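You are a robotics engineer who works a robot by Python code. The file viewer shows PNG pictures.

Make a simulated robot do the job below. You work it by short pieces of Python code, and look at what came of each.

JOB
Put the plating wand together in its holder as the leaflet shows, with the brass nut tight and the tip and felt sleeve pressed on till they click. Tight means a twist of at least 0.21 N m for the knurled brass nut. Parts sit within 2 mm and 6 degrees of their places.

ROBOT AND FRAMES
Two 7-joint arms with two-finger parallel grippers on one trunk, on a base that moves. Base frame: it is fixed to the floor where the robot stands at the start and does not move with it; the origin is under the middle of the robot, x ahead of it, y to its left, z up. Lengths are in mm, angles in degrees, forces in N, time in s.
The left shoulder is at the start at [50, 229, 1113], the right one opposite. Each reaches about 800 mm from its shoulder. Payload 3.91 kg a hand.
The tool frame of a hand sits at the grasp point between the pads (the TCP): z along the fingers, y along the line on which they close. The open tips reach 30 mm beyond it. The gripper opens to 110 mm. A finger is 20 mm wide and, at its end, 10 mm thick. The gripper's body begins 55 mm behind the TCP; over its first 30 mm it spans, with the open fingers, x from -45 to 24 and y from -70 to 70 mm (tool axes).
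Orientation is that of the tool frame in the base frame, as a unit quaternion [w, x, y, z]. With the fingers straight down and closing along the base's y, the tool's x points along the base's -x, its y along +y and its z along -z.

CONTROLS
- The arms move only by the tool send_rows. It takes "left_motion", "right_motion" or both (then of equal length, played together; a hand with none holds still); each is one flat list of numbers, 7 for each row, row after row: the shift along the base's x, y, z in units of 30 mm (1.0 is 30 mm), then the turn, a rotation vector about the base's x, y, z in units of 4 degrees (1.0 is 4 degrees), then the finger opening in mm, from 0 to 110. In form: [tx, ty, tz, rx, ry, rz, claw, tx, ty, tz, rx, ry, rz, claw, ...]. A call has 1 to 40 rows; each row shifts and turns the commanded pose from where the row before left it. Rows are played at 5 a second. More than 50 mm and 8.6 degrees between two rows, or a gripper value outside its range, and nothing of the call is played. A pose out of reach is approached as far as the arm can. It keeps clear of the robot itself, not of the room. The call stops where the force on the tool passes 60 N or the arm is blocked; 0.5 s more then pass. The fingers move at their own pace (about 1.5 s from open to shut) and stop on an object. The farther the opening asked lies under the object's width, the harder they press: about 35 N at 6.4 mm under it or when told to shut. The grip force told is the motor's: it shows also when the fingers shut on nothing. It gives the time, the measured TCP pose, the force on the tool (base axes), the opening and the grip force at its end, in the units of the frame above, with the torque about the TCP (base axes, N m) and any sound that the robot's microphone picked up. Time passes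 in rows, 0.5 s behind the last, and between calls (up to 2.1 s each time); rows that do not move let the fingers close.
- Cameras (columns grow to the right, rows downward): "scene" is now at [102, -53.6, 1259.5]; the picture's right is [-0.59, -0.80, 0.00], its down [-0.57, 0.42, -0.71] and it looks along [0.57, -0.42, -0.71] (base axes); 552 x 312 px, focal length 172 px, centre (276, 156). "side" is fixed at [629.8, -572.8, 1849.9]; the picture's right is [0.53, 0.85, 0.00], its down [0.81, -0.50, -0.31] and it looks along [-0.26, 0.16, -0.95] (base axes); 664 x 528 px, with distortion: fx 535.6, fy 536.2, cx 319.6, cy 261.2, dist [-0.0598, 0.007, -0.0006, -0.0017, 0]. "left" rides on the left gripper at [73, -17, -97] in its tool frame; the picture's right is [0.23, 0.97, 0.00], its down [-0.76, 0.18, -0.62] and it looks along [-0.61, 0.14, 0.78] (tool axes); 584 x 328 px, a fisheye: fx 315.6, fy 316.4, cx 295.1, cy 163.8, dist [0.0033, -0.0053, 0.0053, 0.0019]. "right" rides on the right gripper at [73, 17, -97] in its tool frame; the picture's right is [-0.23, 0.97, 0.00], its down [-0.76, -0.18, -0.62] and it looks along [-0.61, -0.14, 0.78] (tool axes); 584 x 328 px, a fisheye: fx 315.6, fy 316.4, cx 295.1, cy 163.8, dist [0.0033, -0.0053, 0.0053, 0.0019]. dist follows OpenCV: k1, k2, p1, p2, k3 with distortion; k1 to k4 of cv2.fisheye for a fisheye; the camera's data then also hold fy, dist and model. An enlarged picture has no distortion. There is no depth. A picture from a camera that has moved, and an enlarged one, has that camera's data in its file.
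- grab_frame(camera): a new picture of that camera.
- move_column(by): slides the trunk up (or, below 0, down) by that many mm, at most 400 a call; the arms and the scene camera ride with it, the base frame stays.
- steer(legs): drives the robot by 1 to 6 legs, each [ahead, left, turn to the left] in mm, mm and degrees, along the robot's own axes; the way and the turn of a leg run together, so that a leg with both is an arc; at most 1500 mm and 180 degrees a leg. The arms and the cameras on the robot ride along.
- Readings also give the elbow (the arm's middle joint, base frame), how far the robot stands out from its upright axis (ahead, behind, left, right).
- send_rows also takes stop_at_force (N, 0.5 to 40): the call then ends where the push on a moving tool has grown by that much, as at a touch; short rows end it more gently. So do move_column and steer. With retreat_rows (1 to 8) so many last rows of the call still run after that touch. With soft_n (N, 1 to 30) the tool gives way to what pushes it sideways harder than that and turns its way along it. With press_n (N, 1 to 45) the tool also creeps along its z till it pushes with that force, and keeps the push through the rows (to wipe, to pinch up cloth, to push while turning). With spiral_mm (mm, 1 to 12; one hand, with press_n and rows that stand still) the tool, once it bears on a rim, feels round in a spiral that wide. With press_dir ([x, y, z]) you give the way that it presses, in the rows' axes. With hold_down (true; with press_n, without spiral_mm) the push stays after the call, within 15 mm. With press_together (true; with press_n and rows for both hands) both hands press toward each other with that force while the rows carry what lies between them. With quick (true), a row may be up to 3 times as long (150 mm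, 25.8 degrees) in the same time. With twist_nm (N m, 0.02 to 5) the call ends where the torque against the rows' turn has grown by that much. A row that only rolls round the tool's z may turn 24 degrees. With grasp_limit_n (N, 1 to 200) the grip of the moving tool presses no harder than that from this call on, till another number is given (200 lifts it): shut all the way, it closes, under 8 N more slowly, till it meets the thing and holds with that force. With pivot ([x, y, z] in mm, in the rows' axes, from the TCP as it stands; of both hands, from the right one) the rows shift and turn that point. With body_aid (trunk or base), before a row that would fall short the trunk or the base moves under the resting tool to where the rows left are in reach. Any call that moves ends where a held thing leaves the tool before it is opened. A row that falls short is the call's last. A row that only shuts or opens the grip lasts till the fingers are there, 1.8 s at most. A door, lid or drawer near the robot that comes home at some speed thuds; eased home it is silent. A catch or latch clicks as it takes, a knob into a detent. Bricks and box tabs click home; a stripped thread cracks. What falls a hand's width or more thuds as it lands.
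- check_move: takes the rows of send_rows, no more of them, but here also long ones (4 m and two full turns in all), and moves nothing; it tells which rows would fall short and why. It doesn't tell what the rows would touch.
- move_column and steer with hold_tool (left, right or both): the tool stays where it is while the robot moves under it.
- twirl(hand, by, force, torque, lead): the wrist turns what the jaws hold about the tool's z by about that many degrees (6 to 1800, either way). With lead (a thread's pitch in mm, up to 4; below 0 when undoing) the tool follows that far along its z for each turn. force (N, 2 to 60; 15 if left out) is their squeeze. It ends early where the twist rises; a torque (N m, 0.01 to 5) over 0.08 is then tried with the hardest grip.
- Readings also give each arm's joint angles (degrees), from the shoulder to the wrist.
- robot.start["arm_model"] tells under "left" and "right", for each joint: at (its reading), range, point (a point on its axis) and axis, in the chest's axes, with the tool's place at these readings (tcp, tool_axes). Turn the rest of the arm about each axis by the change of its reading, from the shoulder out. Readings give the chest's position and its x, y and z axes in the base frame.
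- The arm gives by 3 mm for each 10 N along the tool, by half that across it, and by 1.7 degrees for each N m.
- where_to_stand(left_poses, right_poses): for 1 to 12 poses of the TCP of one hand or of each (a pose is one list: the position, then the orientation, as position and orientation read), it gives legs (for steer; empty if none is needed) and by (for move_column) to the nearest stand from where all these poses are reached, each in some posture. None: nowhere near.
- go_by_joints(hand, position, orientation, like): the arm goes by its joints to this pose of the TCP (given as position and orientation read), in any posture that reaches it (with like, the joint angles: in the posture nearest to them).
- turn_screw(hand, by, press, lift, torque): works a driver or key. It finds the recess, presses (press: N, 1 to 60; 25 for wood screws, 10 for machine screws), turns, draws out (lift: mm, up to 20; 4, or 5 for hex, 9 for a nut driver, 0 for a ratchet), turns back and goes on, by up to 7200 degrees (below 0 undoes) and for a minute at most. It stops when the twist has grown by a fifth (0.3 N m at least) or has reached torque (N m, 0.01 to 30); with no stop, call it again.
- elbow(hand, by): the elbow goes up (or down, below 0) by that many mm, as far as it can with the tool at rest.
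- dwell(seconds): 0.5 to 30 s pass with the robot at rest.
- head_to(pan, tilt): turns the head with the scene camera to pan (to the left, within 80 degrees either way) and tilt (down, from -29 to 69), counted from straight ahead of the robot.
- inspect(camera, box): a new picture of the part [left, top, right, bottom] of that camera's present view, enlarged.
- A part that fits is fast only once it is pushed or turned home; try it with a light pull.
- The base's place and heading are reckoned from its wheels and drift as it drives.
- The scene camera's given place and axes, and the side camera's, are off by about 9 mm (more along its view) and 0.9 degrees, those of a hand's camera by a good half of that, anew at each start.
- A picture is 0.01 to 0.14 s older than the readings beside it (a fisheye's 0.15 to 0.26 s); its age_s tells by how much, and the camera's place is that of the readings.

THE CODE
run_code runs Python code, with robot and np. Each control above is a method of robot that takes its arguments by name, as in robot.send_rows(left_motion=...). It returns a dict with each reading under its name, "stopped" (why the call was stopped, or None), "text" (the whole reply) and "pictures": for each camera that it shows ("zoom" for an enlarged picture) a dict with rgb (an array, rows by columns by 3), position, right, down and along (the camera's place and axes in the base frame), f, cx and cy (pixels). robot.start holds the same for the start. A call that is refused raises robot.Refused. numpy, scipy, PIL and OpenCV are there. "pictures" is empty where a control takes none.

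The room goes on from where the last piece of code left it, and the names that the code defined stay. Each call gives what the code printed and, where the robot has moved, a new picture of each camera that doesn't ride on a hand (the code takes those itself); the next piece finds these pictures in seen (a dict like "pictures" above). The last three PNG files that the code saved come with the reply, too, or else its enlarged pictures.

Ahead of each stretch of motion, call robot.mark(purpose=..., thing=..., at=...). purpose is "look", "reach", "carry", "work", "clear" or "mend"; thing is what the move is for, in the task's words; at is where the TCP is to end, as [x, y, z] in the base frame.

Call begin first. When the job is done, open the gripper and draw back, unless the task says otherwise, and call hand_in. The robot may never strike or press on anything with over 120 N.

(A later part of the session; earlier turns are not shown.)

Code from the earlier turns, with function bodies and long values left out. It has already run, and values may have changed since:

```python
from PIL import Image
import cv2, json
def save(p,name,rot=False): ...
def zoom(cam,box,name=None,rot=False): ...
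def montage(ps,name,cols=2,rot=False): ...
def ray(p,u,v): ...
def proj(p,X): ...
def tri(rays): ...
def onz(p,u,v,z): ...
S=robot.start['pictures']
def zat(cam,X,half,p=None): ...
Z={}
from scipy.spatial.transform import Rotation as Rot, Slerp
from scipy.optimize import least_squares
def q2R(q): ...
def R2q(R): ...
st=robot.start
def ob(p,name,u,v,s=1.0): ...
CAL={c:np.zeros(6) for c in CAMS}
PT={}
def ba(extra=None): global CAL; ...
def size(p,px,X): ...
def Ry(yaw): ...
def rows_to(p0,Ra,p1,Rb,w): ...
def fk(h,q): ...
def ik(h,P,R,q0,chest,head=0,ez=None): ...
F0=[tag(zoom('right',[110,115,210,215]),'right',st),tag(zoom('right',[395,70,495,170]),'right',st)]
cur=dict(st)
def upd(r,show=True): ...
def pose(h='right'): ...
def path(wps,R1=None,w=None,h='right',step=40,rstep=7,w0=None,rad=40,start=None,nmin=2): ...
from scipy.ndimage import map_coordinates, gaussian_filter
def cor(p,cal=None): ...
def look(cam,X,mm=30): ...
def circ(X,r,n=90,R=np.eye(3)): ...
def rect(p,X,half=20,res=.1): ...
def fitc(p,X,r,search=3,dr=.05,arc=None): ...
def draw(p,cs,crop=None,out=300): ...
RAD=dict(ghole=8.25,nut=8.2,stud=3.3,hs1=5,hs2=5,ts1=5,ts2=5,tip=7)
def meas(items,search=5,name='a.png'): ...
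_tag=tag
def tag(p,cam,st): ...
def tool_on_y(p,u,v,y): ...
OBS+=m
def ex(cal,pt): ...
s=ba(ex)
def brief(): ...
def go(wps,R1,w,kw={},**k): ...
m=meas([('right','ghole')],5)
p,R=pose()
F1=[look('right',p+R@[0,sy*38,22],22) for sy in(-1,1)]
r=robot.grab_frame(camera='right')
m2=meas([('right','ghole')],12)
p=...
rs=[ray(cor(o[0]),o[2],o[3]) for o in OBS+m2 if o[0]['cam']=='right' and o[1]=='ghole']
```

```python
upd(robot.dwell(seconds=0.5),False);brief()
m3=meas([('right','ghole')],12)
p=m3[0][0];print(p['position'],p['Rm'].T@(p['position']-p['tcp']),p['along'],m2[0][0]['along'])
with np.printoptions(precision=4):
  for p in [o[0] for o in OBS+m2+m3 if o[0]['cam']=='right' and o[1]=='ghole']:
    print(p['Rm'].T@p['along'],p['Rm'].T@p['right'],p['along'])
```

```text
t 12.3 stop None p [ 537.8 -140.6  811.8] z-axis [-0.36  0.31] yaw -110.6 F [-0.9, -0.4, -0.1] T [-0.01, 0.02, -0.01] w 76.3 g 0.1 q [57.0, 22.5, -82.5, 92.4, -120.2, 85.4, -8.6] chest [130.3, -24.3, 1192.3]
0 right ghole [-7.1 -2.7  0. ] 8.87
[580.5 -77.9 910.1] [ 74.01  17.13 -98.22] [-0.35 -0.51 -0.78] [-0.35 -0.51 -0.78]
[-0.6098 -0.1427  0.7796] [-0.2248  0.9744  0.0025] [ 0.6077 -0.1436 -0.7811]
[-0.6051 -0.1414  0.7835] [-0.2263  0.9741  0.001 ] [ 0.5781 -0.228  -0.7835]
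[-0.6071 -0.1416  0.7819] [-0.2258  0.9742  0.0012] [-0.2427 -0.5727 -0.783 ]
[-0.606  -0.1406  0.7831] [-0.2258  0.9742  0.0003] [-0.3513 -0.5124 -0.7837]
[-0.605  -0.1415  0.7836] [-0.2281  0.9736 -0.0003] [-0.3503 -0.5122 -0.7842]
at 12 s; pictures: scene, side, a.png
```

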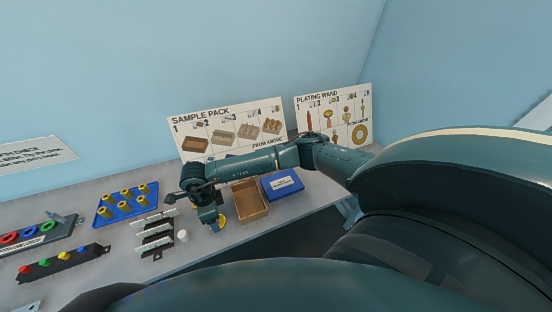

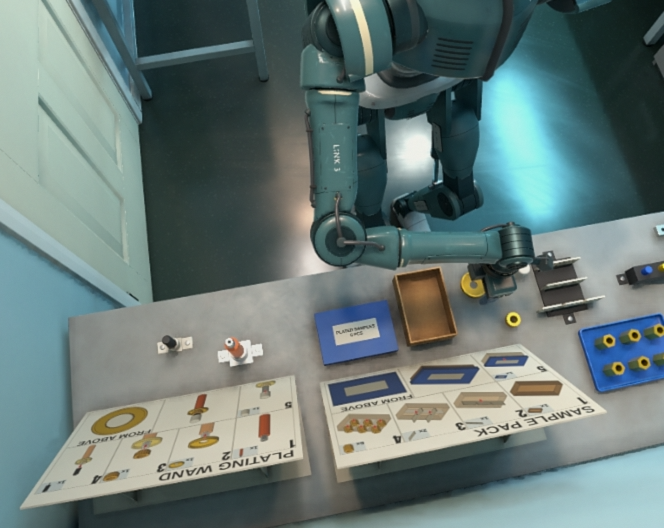

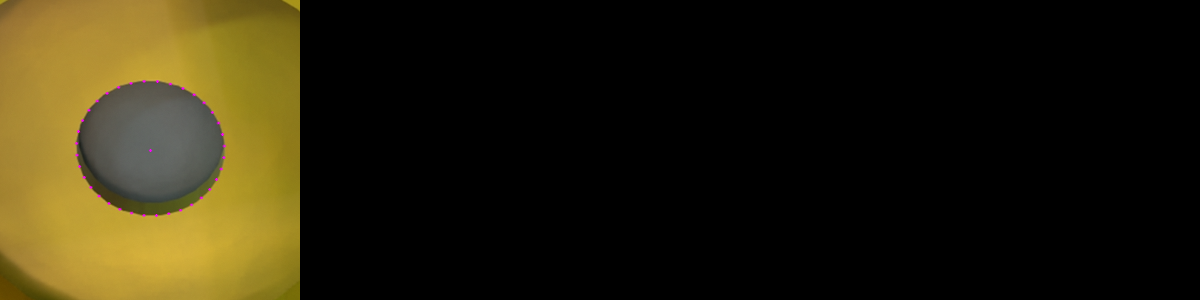

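```python
def axes(p):
    U,_,V=np.linalg.svd(np.stack([p['right'],p['down'],p['along']],1));return U@V
rp=[o[0] for o in OBS+m3 if o[0]['cam']=='right' and o[1]=='ghole']
RM=Rot.from_matrix([p['Rm'].T@axes(p) for p in rp]).mean().as_matrix();PM=np.array([73.2,17.2,-97.3])
def tag(p,cam,st):
    p=_tag(p,cam,st)
    if cam=='scene': p['Rm']=axes(p)
    if cam=='right': p['Rm']=axes(p)@RM.T;p['tcp']=p['position']-p['Rm']@PM
    return p
OBS=[o for o in OBS if not(o[0]['cam']=='right' and abs(o[0]['position'][2]-1008.4)<1)]+[m3[0][:4]+(.4,)]
for p in [o[0] for o in OBS if o[0]['cam']=='right']+F0+F1: tag(p,'right',cur)
OBS=[o[:4]+(1.5,) if o[0].get('ep0') else o for o in OBS]
FO=[(F0[0],372,143,1,-55),(F0[0],461,297,-1,-55),(F0[1],107,155,1,55),(F0[1],104,333,-1,55),(F1[0],226,169,1,-38.15),(F1[0],325,370,-1,-38.15),(F1[1],257,172,1,38.15)]
def fingerres(cal):
    A=[];b=[]
    for p,u,v,sx,y in FO:
        o,d=ray(cor(p,cal),u,v);o=p['Rm'].T@(o-p['tcp']);d=p['Rm'].T@d;M=np.eye(3)-np.outer(d,d)
        A.append(M@np.diag([sx,np.sign(y),1]));b.append(M@(o-[0,y,0]))
    A=np.vstack(A);b=np.concatenate(b);x=np.linalg.lstsq(A,b,rcond=None)[0];return x,A@x-b
def ex(cal,pt):
    r=[(pt['hs1'][2]-pt['hs2'][2])/.2,(pt['ts1'][2]-pt['ts2'][2])/.2,(pt['ts1'][2]-pt['hs1'][2])/.3,(pt['hs1'][2]-pt['ghole'][2]-3)/2]
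    return r+list(fingerres(cal)[1]/.2)
s=ba(ex);print(CAL);print({k:v.round(1) for k,v in PT.items()});print(fingerres(CAL))
for o,e in zip(OBS,s.fun[:2*len(OBS)].reshape(-1,2)): 
    if np.linalg.norm(e)>1.6: print(o[0]['cam'],o[0].get('ep0'),o[1],e*.4*o[4])
def true_pose():
    p=tag(robot.grab_frame(camera='right')['pictures']['right'],'right',cur);return p['tcp'],p['Rm']
print(true_pose())
for o in OBS:
    if o[1]=='ghole': print(o[0]['cam'],fitc(o[0],PT['ghole'],8.4,2))
p=look('right',PT['grim'],36);C,r=fitc(p,PT['grim'],27.5,3);print(C,r)
Image.fromarray(draw(p,[(C,r),(PT['ghole'],8.4)])).save('a.png')
```

```text
rms 0.324370385913771
{'side': array([-3.19, -0.73,  0.96, -0.29,  0.15,  0.31]), 'scene': array([ 7.29, -3.26, -3.26, -0.04,  0.55, -1.03]), 'left': array([-5.  ,  2.26, -1.27, -0.1 , -0.36, -0.16]), 'right': array([-3.09,  1.2 ,  2.  , -0.08,  0.39,  0.  ]), 'ep': array([-0.45, -1.81,  1.4 , -0.7 ,  0.18, -0.04])}
{'ghole': array([ 534.6, -141.4,  758.6]), 'grim': array([ 534.3, -141.5,  765.1]), 'hs1': array([ 389.5, -666.7,  761.5]), 'hs2': array([ 415.3, -599.9,  761.5]), 'nut': array([ 639.1, -120.1,  775.8]), 'sleeve': array([563.4, -42. , 791.8]), 'stud': array([ 402.3, -633.1,  896. ]), 'tip': array([ 318.7, -739.9,  826.8]), 'ts1': array([ 308.6, -764.6,  761.5]), 'ts2': array([ 327.8, -716. ,  761.5])}
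(array([ 9.65,  0.93, 22.71]), array([ 0.  , -0.05, -0.03, -0.18,  0.03, -0.1 ,  0.01, -0.03,  0.02, -0.01, -0.09,  0.02, -0.04,  0.04,  0.  ,  0.18, -0.03,  0.1 ,  0.01,  0.12,
       -0.01]))
scene True ghole [-0.88 -0.6 ]
scene True stud [-1.13 -0.38]
right True ghole [ 0.2  -1.13]
right True nut [-1.51 -1.13]
right None nut [0.66 0.29]
right None tip [0.53 0.4 ]
scene None tip [0.63 0.42]
(array([ 538.14, -139.63,  812.55]), array([[ 0.35,  0.94, -0.  ],
       [ 0.94, -0.35,  0.01],
       [ 0.  , -0.01, -1.  ]]))
side (array([ 534.42, -141.46,  758.64]), np.float64(8.365))
scene (array([ 533.77, -141.76,  758.64]), np.float64(8.365))
left (array([ 534.72, -141.36,  758.64]), np.float64(8.365))
right (array([ 536.17, -140.16,  758.64]), np.float64(8.120000000000001))
right (array([ 534.32, -141.41,  758.64]), np.float64(8.365))
scene (array([ 534.87, -141.11,  758.64]), np.float64(8.4))
right (array([ 534.57, -141.36,  758.64]), np.float64(8.540000000000001))
[ 534.17 -141.76  765.08] 28.675
at 12 s; pictures: a.png
```

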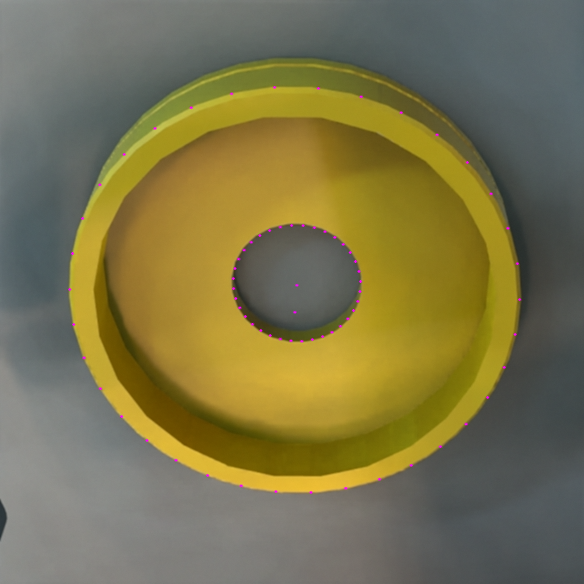

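```python
RAD.update(ghole=8.4,grim=28.,nut=8.25,stud=3.3,tip=7.)
RO=[]
def addc(p,n,s,search=2.5,arc=None,sr=None):
    C,r=fitc(p,PT[n],RAD[n],search,arc=arc);q=cor(p)
    OBS.append((p,n,*proj(q,C)[0],s))
    mmpx=np.linalg.norm(C-q['position'])/p['f']
    RO.append((p,n,r/(q['position'][2]-C[2]),sr or .02+.25*mmpx))
    print(p['cam'],p.get('ep0'),n,C-PT[n],round(r,2));return draw(p,[(C,r)],r*1.2+4,220)
old=OBS;OBS=[];ims=[]
for o in old:
    if o[1] in('ghole','grim','nut','stud','tip'):
        if o[0] is Z['right','guard']: continue
        ims.append(addc(o[0],o[1],min(o[4],1)))
    else: OBS.append(o)
ims.append(addc(p,'grim',.4))
montage(ims,'a.png',7)
def ex(cal,pt):
    r=[(pt['hs1'][2]-pt['hs2'][2])/.2,(pt['ts1'][2]-pt['ts2'][2])/.2,(pt['ts1'][2]-pt['hs1'][2])/.3]+list((pt['ghole']-pt['grim'])[:2]/.1)
    for n in sorted({o[1] for o in RO}):
        v=np.array([(k*(cor(p,cal)['position'][2]-pt[n][2]),s) for p,nn,k,s in RO if nn==n]);mu=np.average(v[:,0],weights=v[:,1]**-2)
        r+=list((v[:,0]-mu)/v[:,1]);RF[n]=round(mu,2)
    return r+list(fingerres(cal)[1]/.2)
RF={}
def fit():
    s=ba(ex);print(CAL['right'],RF);print({k:v.round(1) for k,v in PT.items() if k[:2] not in('hs','ts')});print(fingerres(CAL)[0])
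    for o,e in zip(OBS,s.fun[:2*len(OBS)].reshape(-1,2)): 
        if np.linalg.norm(e)>1.6: print(o[0]['cam'],o[0].get('ep0'),o[1],e*.4*o[4])
fit()
```

```text
side None ghole [-0.15 -0.1   0.  ] 8.36
side None grim [0.05 0.45 0.  ] 27.9
side None nut [-0.25 -0.4   0.  ] 8.25
side None stud [0.1  0.05 0.  ] 3.29
side None tip [-0.7  -0.25  0.  ] 7.32
scene True ghole [-0.8 -0.4  0. ] 8.36
scene True grim [ 0.4 -0.4  0. ] 28.1
scene True nut [-0.65 -0.15  0.  ] 8.28
scene True stud [-0.6  -0.65  0.  ] 3.19
scene True tip [-0.4  -1.15  0.  ] 7.12
left True ghole [0.15 0.   0.  ] 8.36
left True grim [ 0.85 -0.1   0.  ] 28.0
left True nut [-0.05 -0.15  0.  ] 8.28
right True nut [1.95 1.45 0.  ] 8.25
right True stud [0.45 0.05 0.  ] 3.19
right True tip [ 0.15 -0.45  0.  ] 7.0
right None ghole [-0.25 -0.05  0.  ] 8.36
right None nut [-0.45 -0.5   0.  ] 8.25
right None stud [-0.15 -0.1   0.  ] 3.24
right None tip [-0.35 -0.1   0.  ] 6.97
scene None ghole [0.3  0.25 0.  ] 8.4
scene None nut [0.45 0.3  0.  ] 8.32
scene None stud [0.4 0.  0. ] 3.26
scene None tip [ 0.6  -0.05  0.  ] 6.97
right None ghole [0. 0. 0.] 8.54
right None grim [-0.15 -0.3   0.  ] 28.67
rms 0.3578925731256248
[-3.36  0.42  2.35 -0.3   0.24 -0.1 ] {'ghole': np.float64(8.34), 'grim': np.float64(27.79), 'nut': np.float64(8.22), 'stud': np.float64(3.25), 'tip': np.float64(7.13)}
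{'ghole': array([ 535.2, -140.6,  761.6]), 'grim': array([ 535.2, -140.6,  769. ]), 'nut': array([ 639.3, -119.4,  779.4]), 'sleeve': array([563.8, -41.7, 795.2]), 'stud': array([ 404.1, -631.5,  895.9]), 'tip': array([ 321. , -737.9,  826.6])}
[ 9.57  0.49 21.94]
right True nut [-0.87 -1.2 ]
right None nut [0.86 0.47]
right None stud [0.6  0.27]
right None tip [0.56 0.46]
scene None ghole [0.67 0.16]
scene None nut [ 0.71 -0.02]
scene None tip [0.96 0.42]
at 12 s; pictures: a.png
```

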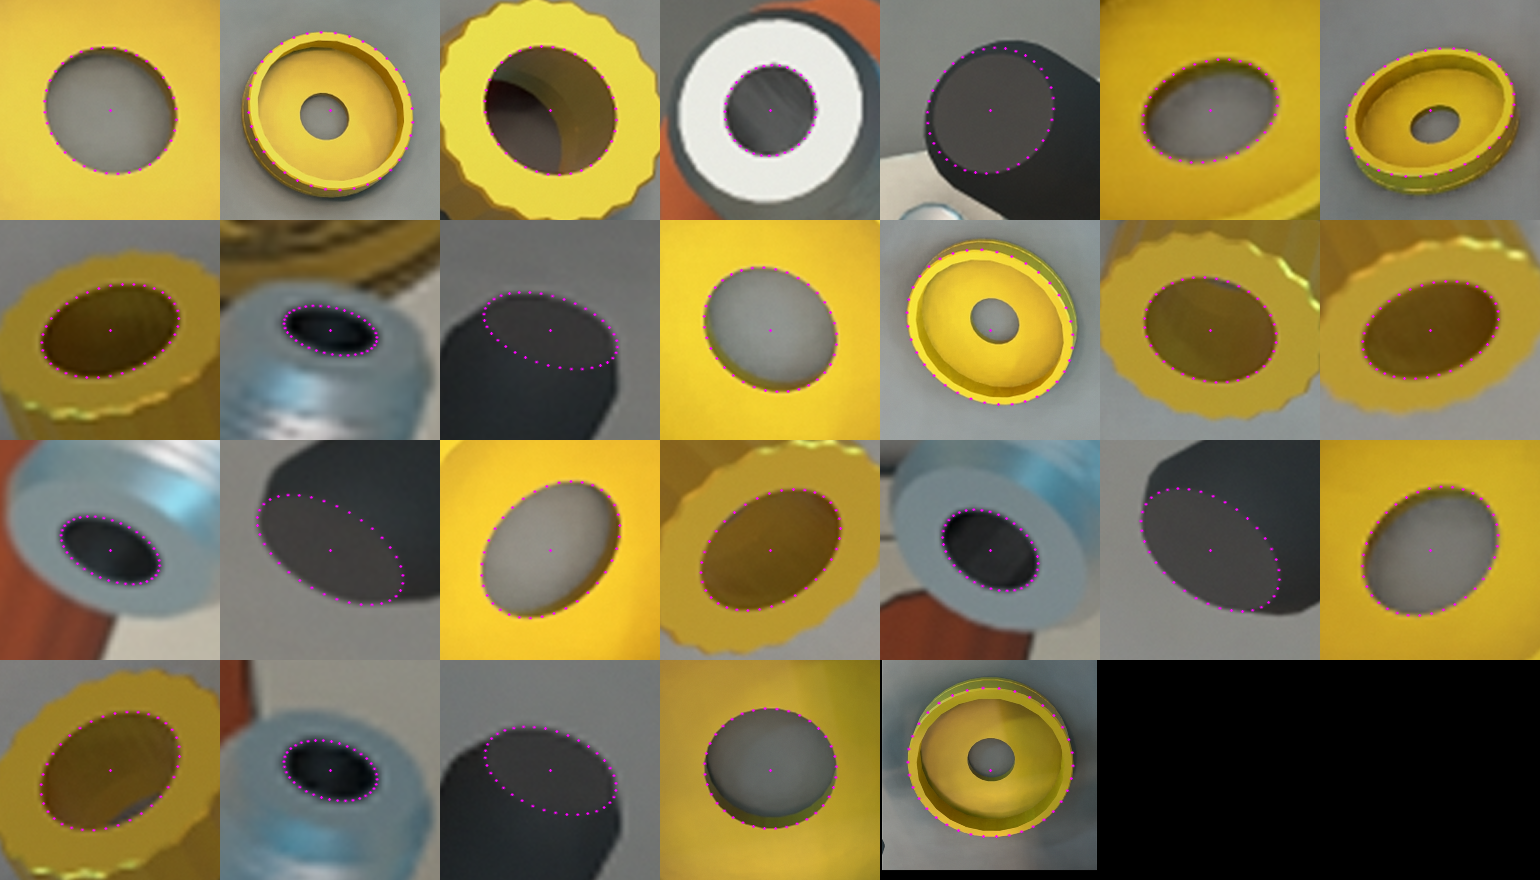

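```python
def go(wps,R1,w,kw={},hold=0,**k):
    rows=path(wps,R1,w,start=true_pose(),**k)+[0,0,0,0,0,0,w]*hold
    r=upd(robot.send_rows(right_motion=rows,**kw),False);brief();p,R=true_pose();print('  cam-pose',p,np.degrees(R[:2,2]));return r
robot.mark(purpose='reach',thing='yellow guard disc of the plating wand',at=[535,-141,783])
r=go([[535.2,-140.6,800],[535.2,-140.6,783]],Ry(-111),68,kw=dict(stop_at_force=4),step=10,hold=1)
p=look('right',PT['grim'],42)
ims=[addc(p,'ghole',.4),addc(p,'grim',.4)]
fit()
montage([p,look('scene',PT['grim'],50)],'a.png')
```

```text
t 14.1 stop None p [ 535.5 -141.9  782.4] z-axis [-0.15 -0.38] yaw -110.6 F [0.7, 0.8, 0.3] T [0.03, 0.01, -0.03] w 67.8 g 0.0 q [54.9, 21.5, -84.3, 89.1, -122.5, 82.5, -9.3] chest [130.3, -24.3, 1192.3]
  >> right joints allow a turn about the tool's z of: [210.0, -170.0]
  cam-pose [ 535.37 -140.89  782.25] [-0.21 -0.46]
right None ghole [-0.05  0.65  0.  ] 8.19
right None grim [-0.05  0.7   0.  ] 27.43
rms 0.36683515590006
[-3.5   0.76  3.71 -0.2   0.36 -0.05] {'ghole': np.float64(8.39), 'grim': np.float64(27.97), 'nut': np.float64(8.26), 'stud': np.float64(3.26), 'tip': np.float64(7.16)}
{'ghole': array([ 534.7, -140.9,  758.5]), 'grim': array([ 534.7, -140.9,  766. ]), 'nut': array([ 639.1, -119.7,  776.1]), 'sleeve': array([563.4, -41.8, 792.3]), 'stud': array([ 403.4, -632.9,  893.5]), 'tip': array([ 319.8, -740. ,  823.9])}
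[ 9.58  0.59 23.63]
scene True nut [-0.45 -0.47]
scene True stud [-0.63 -0.28]
right True nut [-0.87 -1.17]
right None nut [0.98 0.52]
right None tip [0.46 0.51]
scene None ghole [0.72 0.14]
scene None nut [ 0.71 -0.04]
scene None tip [0.96 0.42]
at 14 s; pictures: scene, side, a.png
```

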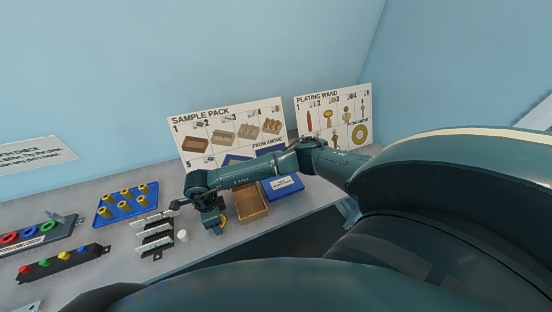

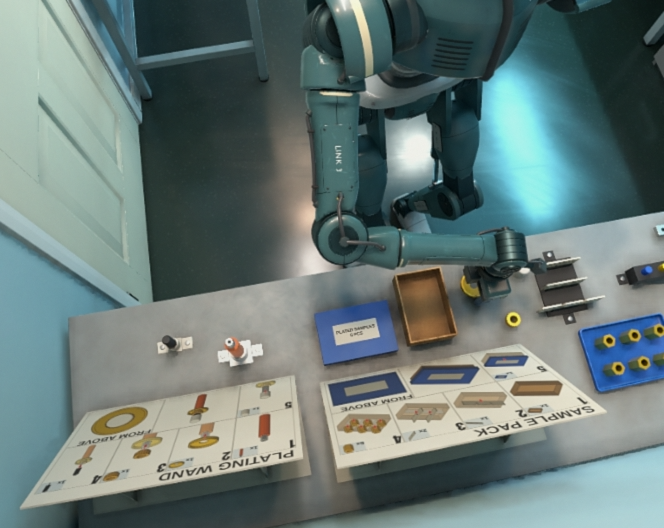

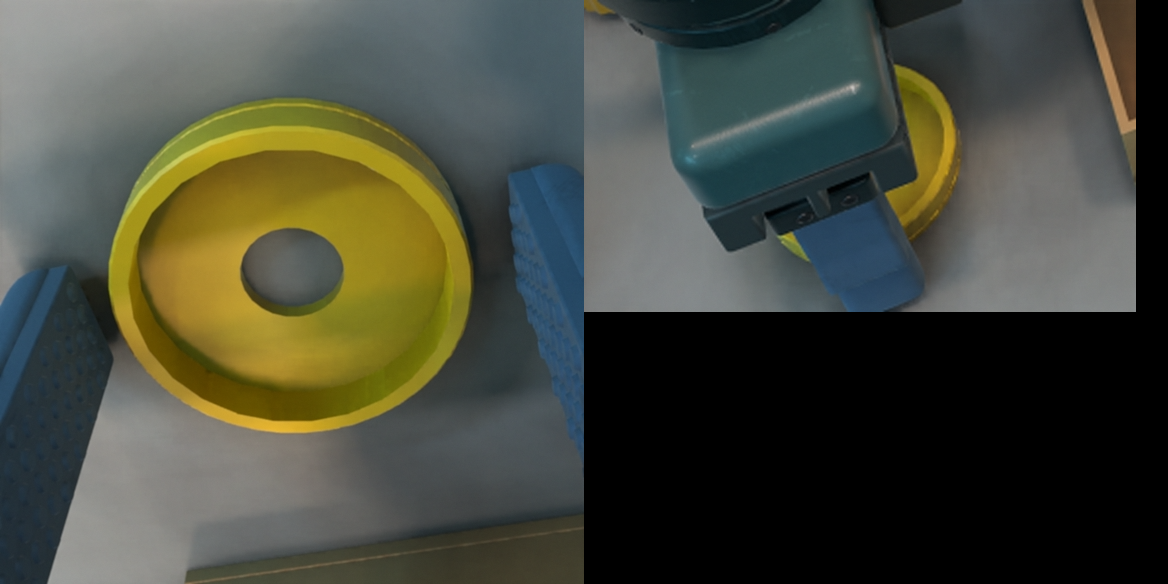

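```python
r=upd(robot.send_rows(right_motion=[-.4/30,0,-1/30,0,0,0,62, 0,0,0,0,0,0,45, 0,0,0,0,0,0,45],grasp_limit_n=18),False);brief()
def intool(p,X): return p['Rm'].T@(X-p['tcp'])
p=look('right',PT['grim'],42);C,r=fitc(p,PT['ghole'],8.4);print(C,r,intool(p,C));HG=intool(p,C)
save(p,'a.png')
rows=path([[535,-141,960],[420,-560,990],[403.4,-633,1000]],Ry(-111),45,start=true_pose(),rad=110,step=48)
print(len(rows)/7,robot.check_move(right_motion=rows)['text'])
```

```text
t 15.3 stop None p [ 534.9 -140.3  781.8] z-axis [-0.22 -0.29] yaw -111.3 F [-0.2, 0.4, -0.2] T [0.01, 0.01, -0.05] w 54.9 g 16.2 q [54.7, 21.4, -84.3, 89.1, -122.7, 82.5, -8.7] chest [130.3, -24.3, 1192.3]
  >> right joints allow a turn about the tool's z of: [210.0, -170.0]
[ 532.77 -140.13  758.5 ] 8.4 [-1.07 -0.26 23.19]
20.0 every row is in reach
at 15 s; pictures: scene, side, a.png
```

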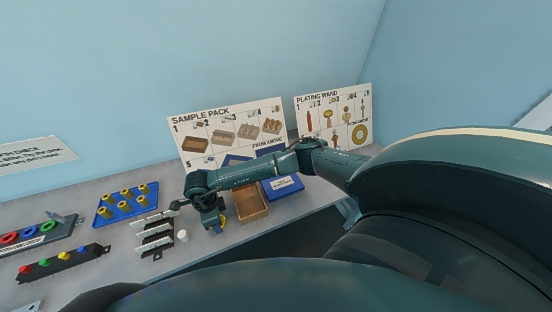

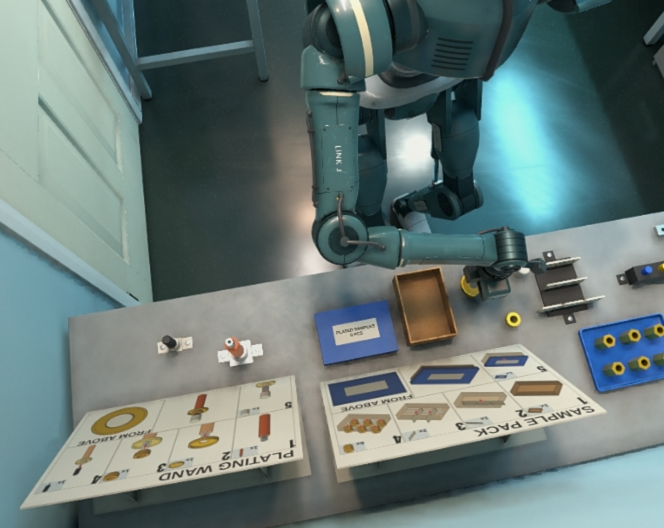

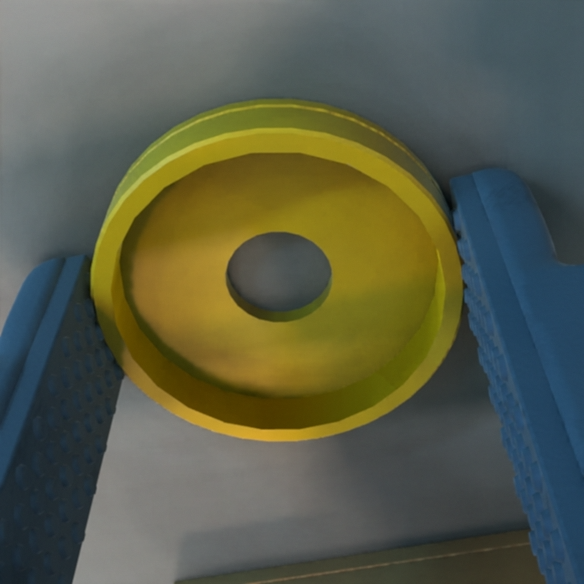

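```python
tx=Ry(-111)[:,0]
A=PT['stud']+tx*75+[0,0,52]
robot.mark(purpose='carry',thing='yellow guard disc onto the wand handle',at=[404,-632,897])
r=go([[535,-141,900],A+tx*130+[0,0,3],A],Ry(-111),45,rad=90,step=48,hold=2)
p=look('right',PT['stud'],25);ims=[addc(p,'stud',.4,6)]
p2=look('right',PT['tip'],25)
tp,tR=true_pose();pg=look('right',tp+tR@HG,42);C,r=fitc(pg,tp+tR@HG,8.4);print(intool(pg,C),r)
montage([p,p2,pg,look('scene',PT['stud'],40),ims[0]],'a.png',3)
```

```text
t 19.0 stop None p [ 432.  -565.6  945. ] z-axis [ 0.07 -0.09] yaw -110.8 F [0.3, 0.7, -0.3] T [-0.01, 0.02, -0.01] w 54.2 g 16.5 q [57.4, 87.4, -66.5, 100.2, -93.1, 81.2, -64.8] chest [130.3, -24.3, 1192.3]
  >> right joints allow a turn about the tool's z of: [230.0, -100.0]
  cam-pose [ 430.98 -564.92  944.96] [ 0.14 -0.05]
right None stud [-1.3 -2.   0. ] 3.3
[ 0.83  0.09 23.2 ] 8.225000000000001
at 19 s; pictures: scene, side, a.png
```

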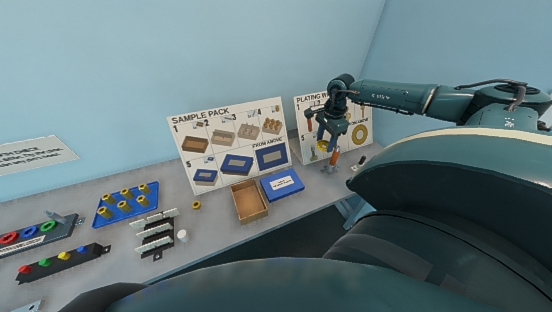

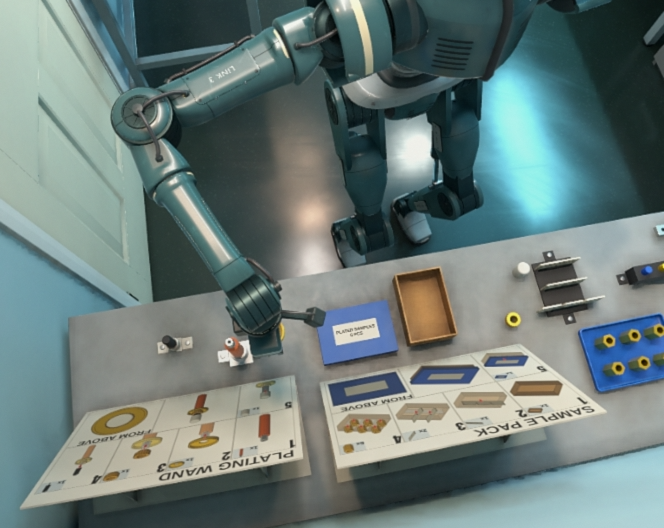

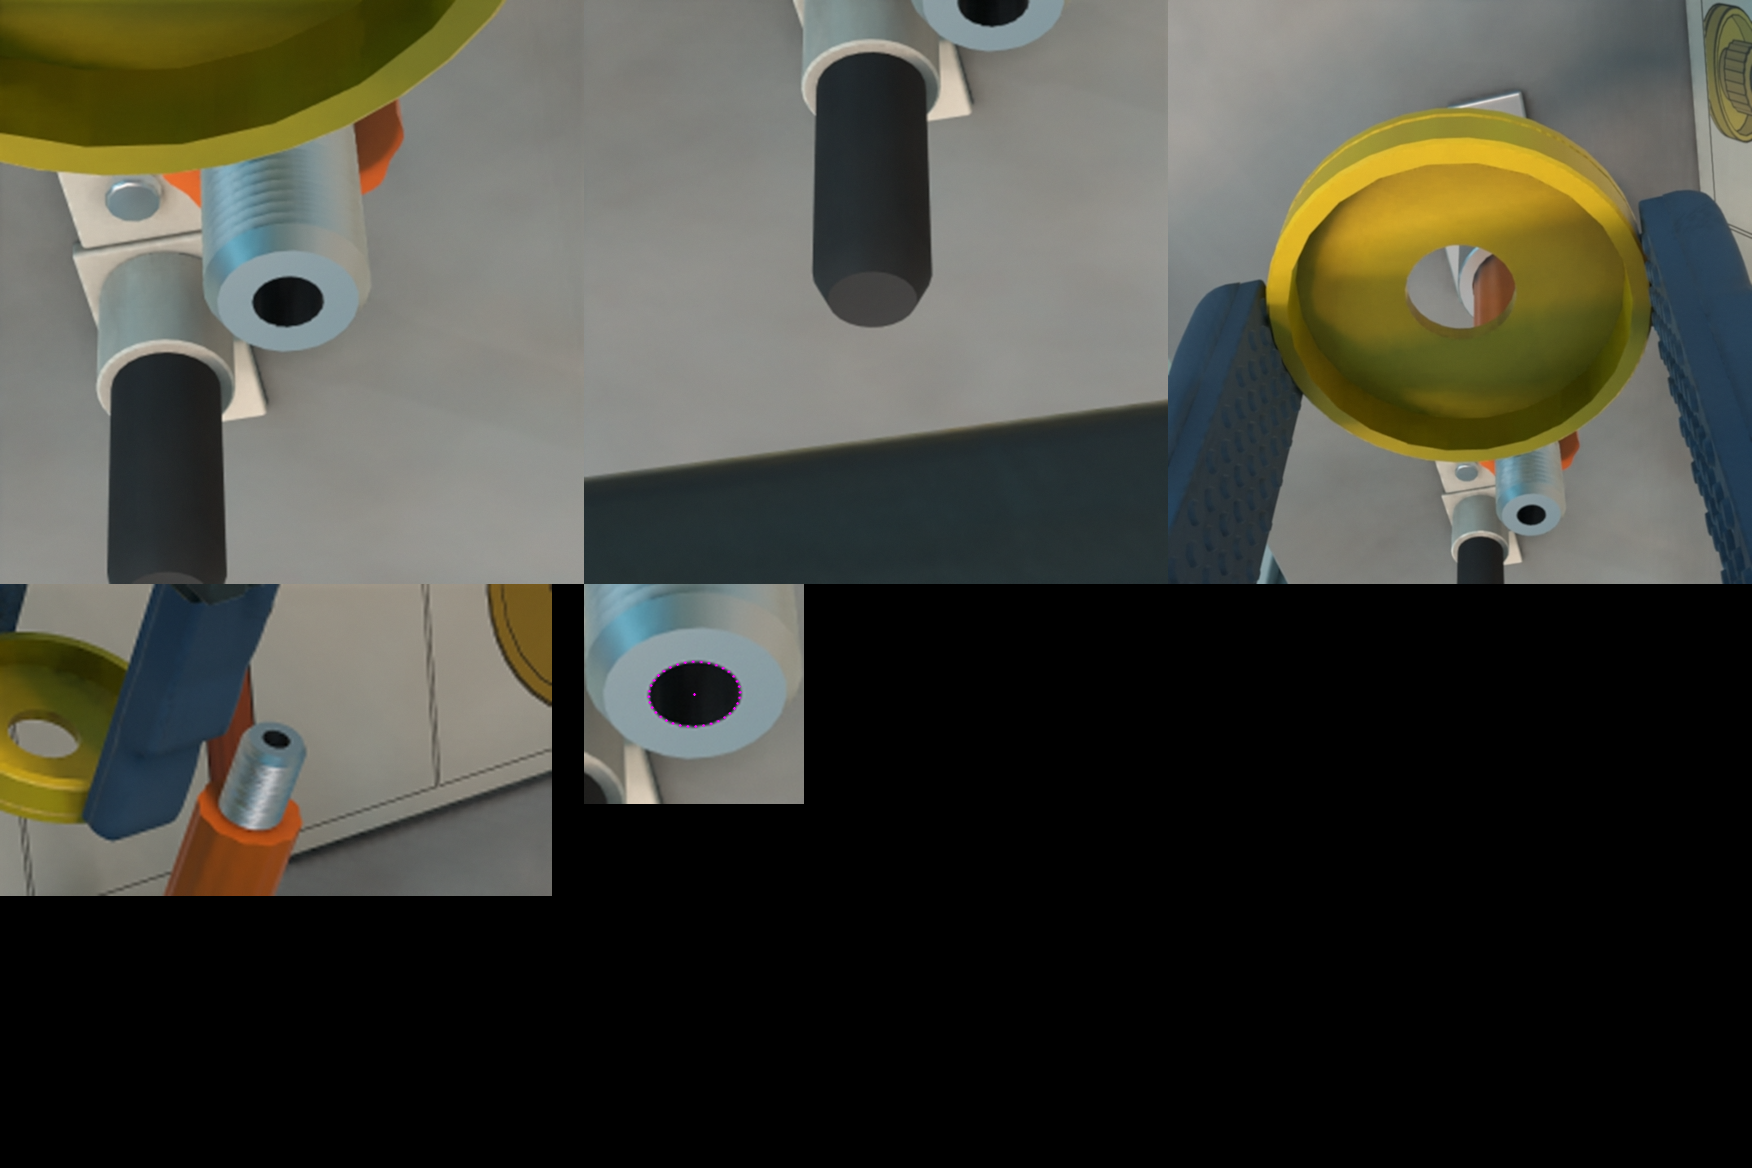

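```python
def fine(p,C,r,arc=None,win=.5):
    res=.04;I,g=rect(p,C,np.ceil(r+2),res);I=gaussian_filter(I,(2,2,0))
    a=np.radians(np.arange(0,360,3.) if arc is None else np.array(arc,float));rr=r+np.arange(-win,win,.02)
    px=((np.cos(a)[:,None]*rr-g[0])/res).astype(np.float32);py=((np.sin(a)[:,None]*rr-g[0])/res).astype(np.float32)
    G=gaussian_filter(np.linalg.norm(np.gradient(cv2.remap(I,px,py,cv2.INTER_CUBIC),axis=1),axis=2),(0,2));i=G.argmax(1)
    E=np.stack([np.cos(a),np.sin(a)],1)*rr[i][:,None]
    s=least_squares(lambda x:np.linalg.norm(E-x[:2],axis=1)-x[2],[0,0,r],loss='cauchy',f_scale=.08)
    return C+[s.x[0],s.x[1],0],s.x[2]
_fitc=fitc
def fitc(p,X,r,search=3,dr=.05,arc=None): return fine(p,*_fitc(p,X,r,search,dr,arc),arc)
def byrad(p,X,r,search=3,arc=None):
    C,rr=fitc(p,X,r,search,arc=arc);o=cor(p)['position'];return o+(C-o)*r/rr
def cray(p,C):
    o=cor(p)['position'];return o,(C-o)/np.linalg.norm(C-o)
old=OBS;OBS=[];RO=[]
import io,contextlib
with contextlib.redirect_stdout(io.StringIO()):
  for o in old:
    if o[1] in('ghole','grim','nut','stud','tip') and not(o[1]=='tip' and o[0]['cam']=='side'): addc(o[0],o[1],o[4]*(1.5 if o[0].get('ep0') else 1),3,sr=1 if o[1]=='tip' else None)
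    elif o[1]=='tip': OBS.append((o[0],'tip',314,256,1.))
    else: OBS.append(o)
addc(p2,'tip',.6,4,sr=1)
fit()
X=byrad(pg,tp+tR@HG,RF['ghole']);X2=byrad(pg,tp+tR@HG+[0,0,6],RF['grim']);print('hole',X,intool(pg,X),'rim',intool(pg,X2))
ps=look('scene',X,25);Cs,rs=fitc(ps,X,8.4,4);print(tri([cray(ps,Cs),cray(pg,X)]))
ps2=look('scene',PT['stud'],25);Cs2,rs2=fitc(ps2,PT['stud'],3.26,4);Ch,rh=fitc(p,PT['stud'],3.26);print(tri([cray(ps2,Cs2),cray(p,Ch)]),fitc(p,PT['stud'],6.5))
montage([draw(ps,[(Cs,rs)],20),draw(ps2,[(Cs2,rs2),(Cs2-[0,0,23],12.5)],30),draw(pg,[(X,8.39),(X2,27.97)])],'a.png',3)
```

```text
right None tip [-1.76 -2.46  0.  ] 6.99
rms 0.3211484954070095
[-3.15  1.12  4.29 -0.05  0.33 -0.08] {'ghole': np.float64(8.44), 'grim': np.float64(28.1), 'nut': np.float64(8.29), 'stud': np.float64(3.25), 'tip': np.float64(6.94)}
{'ghole': array([ 534.6, -141.2,  756.9]), 'grim': array([ 534.6, -141.2,  764.7]), 'nut': array([ 639.2, -119.9,  774. ]), 'sleeve': array([563.4, -41.8, 790.4]), 'stud': array([ 403.1, -633.1,  894.6]), 'tip': array([ 319.7, -740. ,  825.5])}
[ 9.64  0.78 24.58]
right True nut [-1.34 -1.46]
right None nut [1.04 0.39]
scene None nut [ 0.65 -0.11]
scene None tip [0.75 0.17]
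hole [ 430.54 -565.49  918.2 ] [-0.69 -0.28 26.76] rim [-1.19 -0.39 20.03]
(array([ 431.15, -564.63,  920.09]), [0.1, 0.1])
(array([ 403.31, -632.82,  894.92]), [0.1, 0.1]) (array([ 403.09, -633.25,  894.62]), np.float64(6.546925582993669))
at 19 s; pictures: a.png
```

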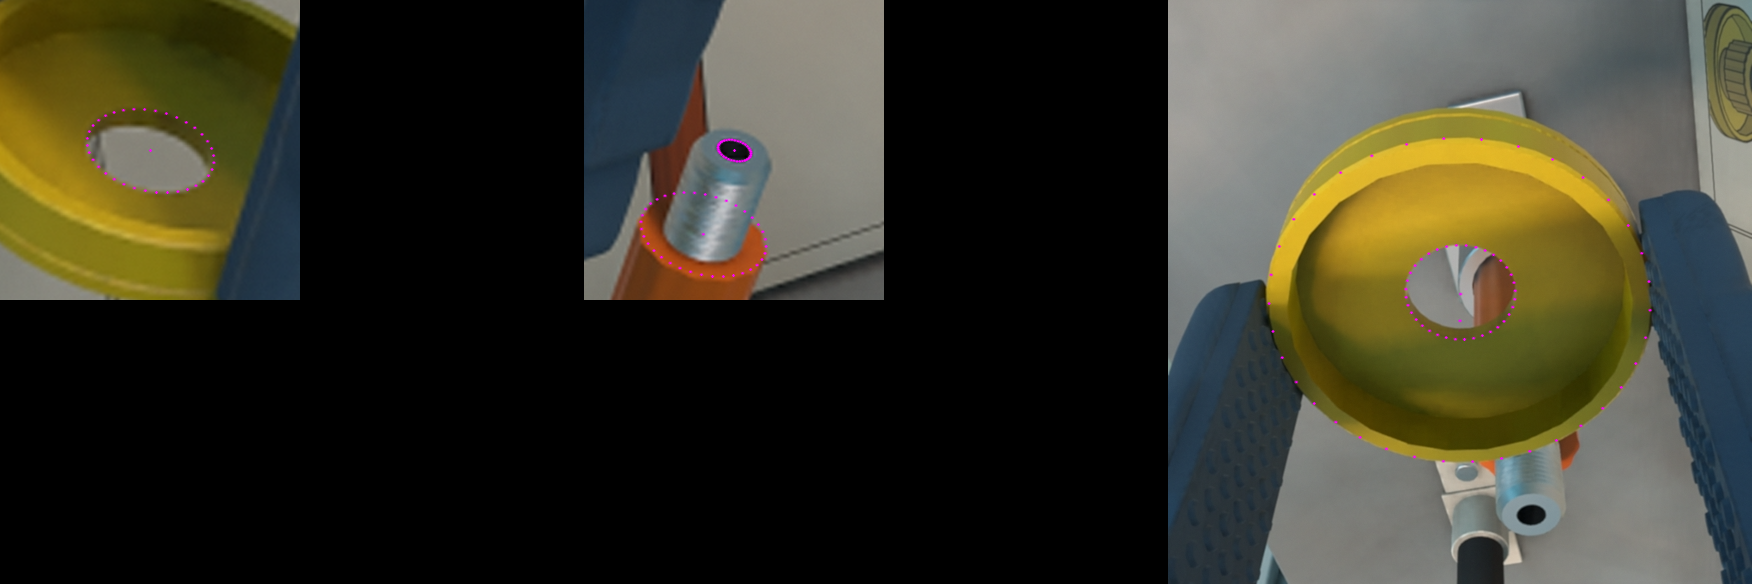

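```python
SX=np.array([403.2,-633.0,0])
r=go([SX+[2,5,938],SX+[0,0,926]],Ry(-111),45,rad=25,step=22,hold=2)
tp,tR=true_pose();pg=look('right',tp+tR@[0,0,25.3],18);C,rr=fitc(pg,tp+tR@[0,0,25.3],8.4,2);print(C,intool(pg,C),rr)
C2,r2=fitc(pg,PT['stud'],3.25,3);print(C2,r2)
ps=look('scene',PT['stud'],30)
montage([draw(pg,[(C,rr),(C2,r2)]),ps],'a.png')
```

```text
t 20.7 stop None p [ 403.3 -632.8  927.2] z-axis [ 0.07 -0.09] yaw -110.8 F [0.1, -0.4, -0.1] T [0.01, 0.01, -0.01] w 54.2 g 16.7 q [54.0, 90.6, -68.1, 89.9, -89.7, 75.8, -78.3] chest [130.3, -24.3, 1192.3]
  >> right joints allow a turn about the tool's z of: [250.0, -90.0]
  cam-pose [ 403.91 -632.93  926.48] [ 0.1  -0.14]
[ 403.99 -632.84  901.18] [ 0.16 -0.02 25.3 ] 8.32178949384924
[ 403.67 -633.73  894.62] 3.2839750992410512
at 21 s; pictures: scene, side, a.png
```

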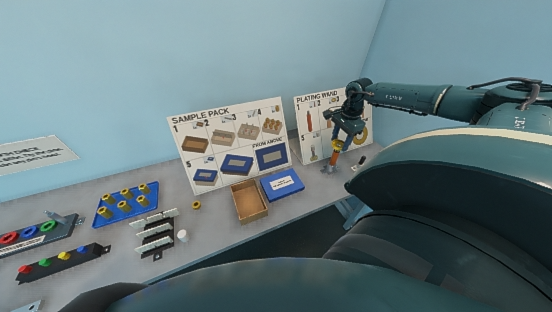

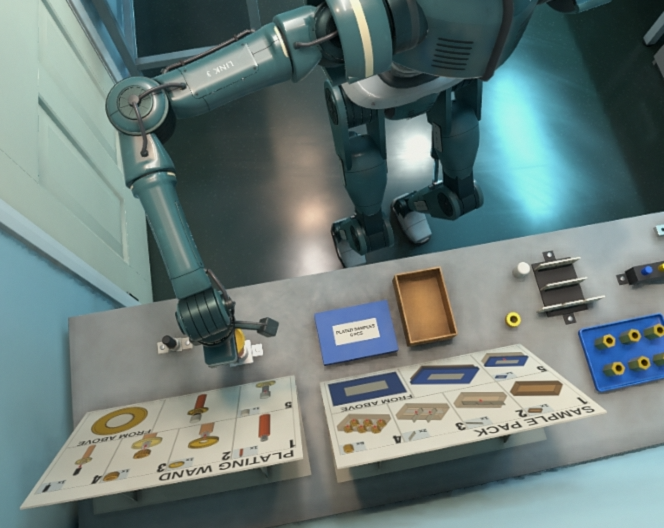

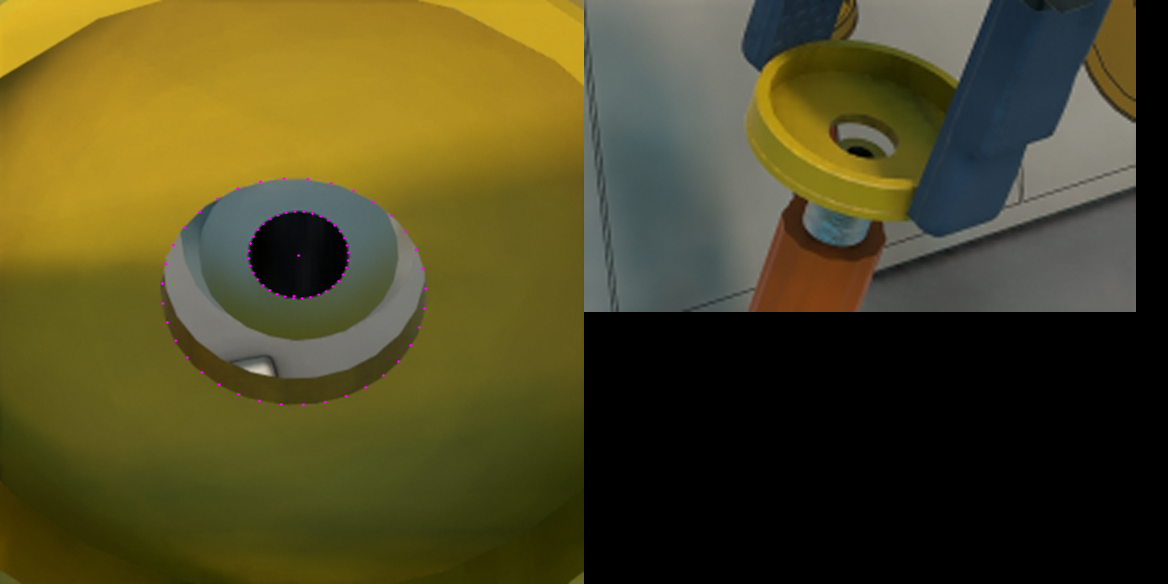

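```python
addc(pg,'stud',.4)
SX=np.array([403.8,-633.4,0])
r=go([SX+[0,0,923],SX+[0,0,899]],Ry(-111),45,kw=dict(stop_at_force=3),rad=1,step=3.5,hold=1)
tp,tR=true_pose();pg=look('right',PT['stud']-[0,0,15],40)
ps=look('scene',PT['stud']-[0,0,15],30)
montage([pg,ps],'a.png')
```

```text
right None stud [ 0.56 -0.63  0.  ] 3.28
t 23.5 stop None p [ 404.1 -632.3  898.8] z-axis [-0.38  0.15] yaw -111.2 F [0.1, -0.1, 0.2] T [-0.02, 0.0, -0.03] w 54.2 g 16.2 q [51.7, 88.6, -69.7, 87.7, -90.0, 72.4, -78.2] chest [130.3, -24.2, 1192.3]
  >> right joints allow a turn about the tool's z of: [250.0, -90.0]
  cam-pose [ 404.5  -632.54  898.11] [-0.29  0.19]
at 24 s; pictures: scene, side, a.png
```

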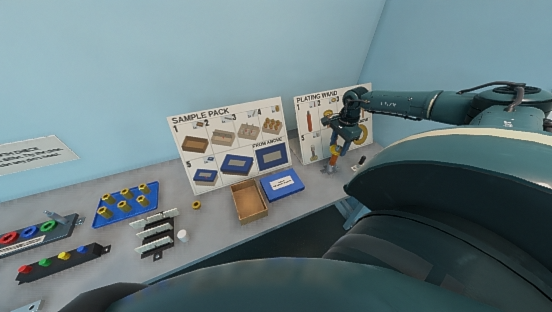

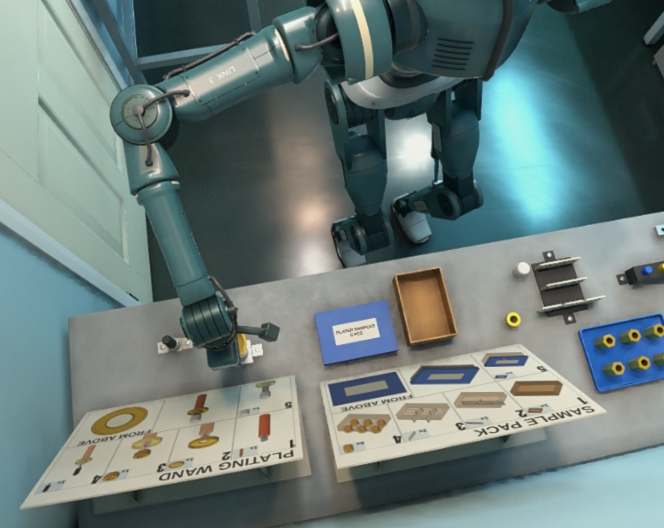

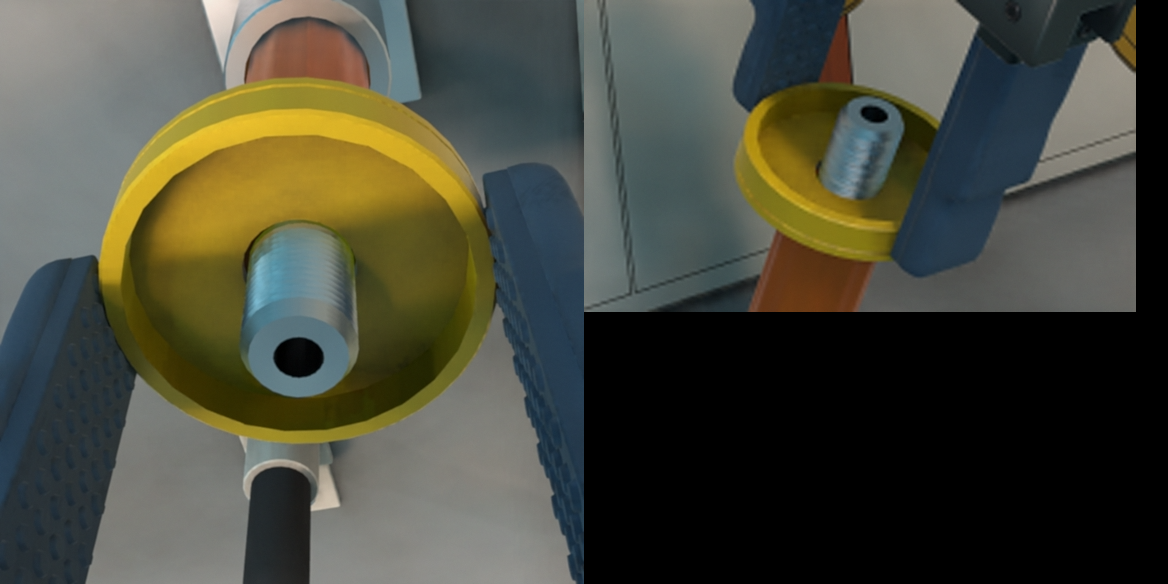

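```python
addc(look('right',PT['stud'],15),'stud',.4)
r=upd(robot.send_rows(right_motion=[0,-.1/30,-.8/30,0,0,0,45]*3,stop_at_force=2),False);brief()
robot.mark(purpose='clear',thing='yellow guard disc',at=[404,-633,945])
r=upd(robot.send_rows(right_motion=[0,0,0,0,0,0,70]),False);brief()
pg=look('right',PT['stud']-[0,0,15],40);ps=look('scene',PT['stud']-[0,0,15],30)
fit()
montage([pg,ps],'a.png')
N=PT['nut'].copy()
rows=path([SX+[0,0,965],[560,-220,900],N+[0,0,85],N+[0,0,50]],Ry(-150),50,start=true_pose(),rad=45,step=48)
print(len(rows)/7,robot.check_move(right_motion=rows)['text'])
print(onz(cor(Z['left','nut']),797-584,372,756))
```

```text
right None stud [1.68 0.77 0.  ] 3.25
t 24.7 stop stopped in row 3 (right hand): the force on the tool changed by as much as was asked; the commanded pose now lies on the row's line, as far along as the tool got p [ 404.2 -632.2  898.8] z-axis [-0.38  0.15] yaw -111.2 F [-0.2, 1.1, 0.9] T [-0.03, 0.01, 0.01] w 54.2 g 16.6 q [51.6, 88.7, -69.6, 87.7, -89.9, 72.4, -78.2] chest [130.3, -24.3, 1192.3]
  >> right joints allow a turn about the tool's z of: [250.0, -90.0]
  >> stopped in row 3 (right hand): the force on the tool changed by as much as was asked; the commanded pose now lies on the row's line, as far along as the tool got
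t 25.3 stop None p [ 403.6 -632.4  899.1] z-axis [-0.38  0.15] yaw -111.2 F [0.3, -0.3, -0.7] T [0.0, -0.01, 0.02] w 70.4 g 0.0 q [51.6, 88.8, -69.7, 88.0, -89.9, 72.3, -78.1] chest [130.3, -24.3, 1192.3]
  >> right joints allow a turn about the tool's z of: [250.0, -90.0]
rms 0.46671810950450204
[-3.7   0.95  3.11 -0.07  0.43 -0.09] {'ghole': np.float64(8.44), 'grim': np.float64(28.1), 'nut': np.float64(8.29), 'stud': np.float64(3.28), 'tip': np.float64(6.95)}
{'ghole': array([ 534.3, -141.4,  758. ]), 'grim': array([ 534.3, -141.4,  765.9]), 'nut': array([ 638.9, -120. ,  774.9]), 'sleeve': array([563.1, -42. , 791.6]), 'stud': array([ 403.2, -633.9,  894.7]), 'tip': array([ 319.4, -740.4,  826. ])}
[ 9.58  0.54 22.93]
right True nut [-1.29 -1.39]
right None nut [0.95 0.59]
scene None tip [0.82 0.19]
right None stud [ 0.48 -0.52]
right None stud [-0.23 -0.49]
right None stud [-0.35  0.87]
20.0 every row is in reach
[ 690.33 -135.28  756.  ]
at 25 s; pictures: scene, side, a.png
```

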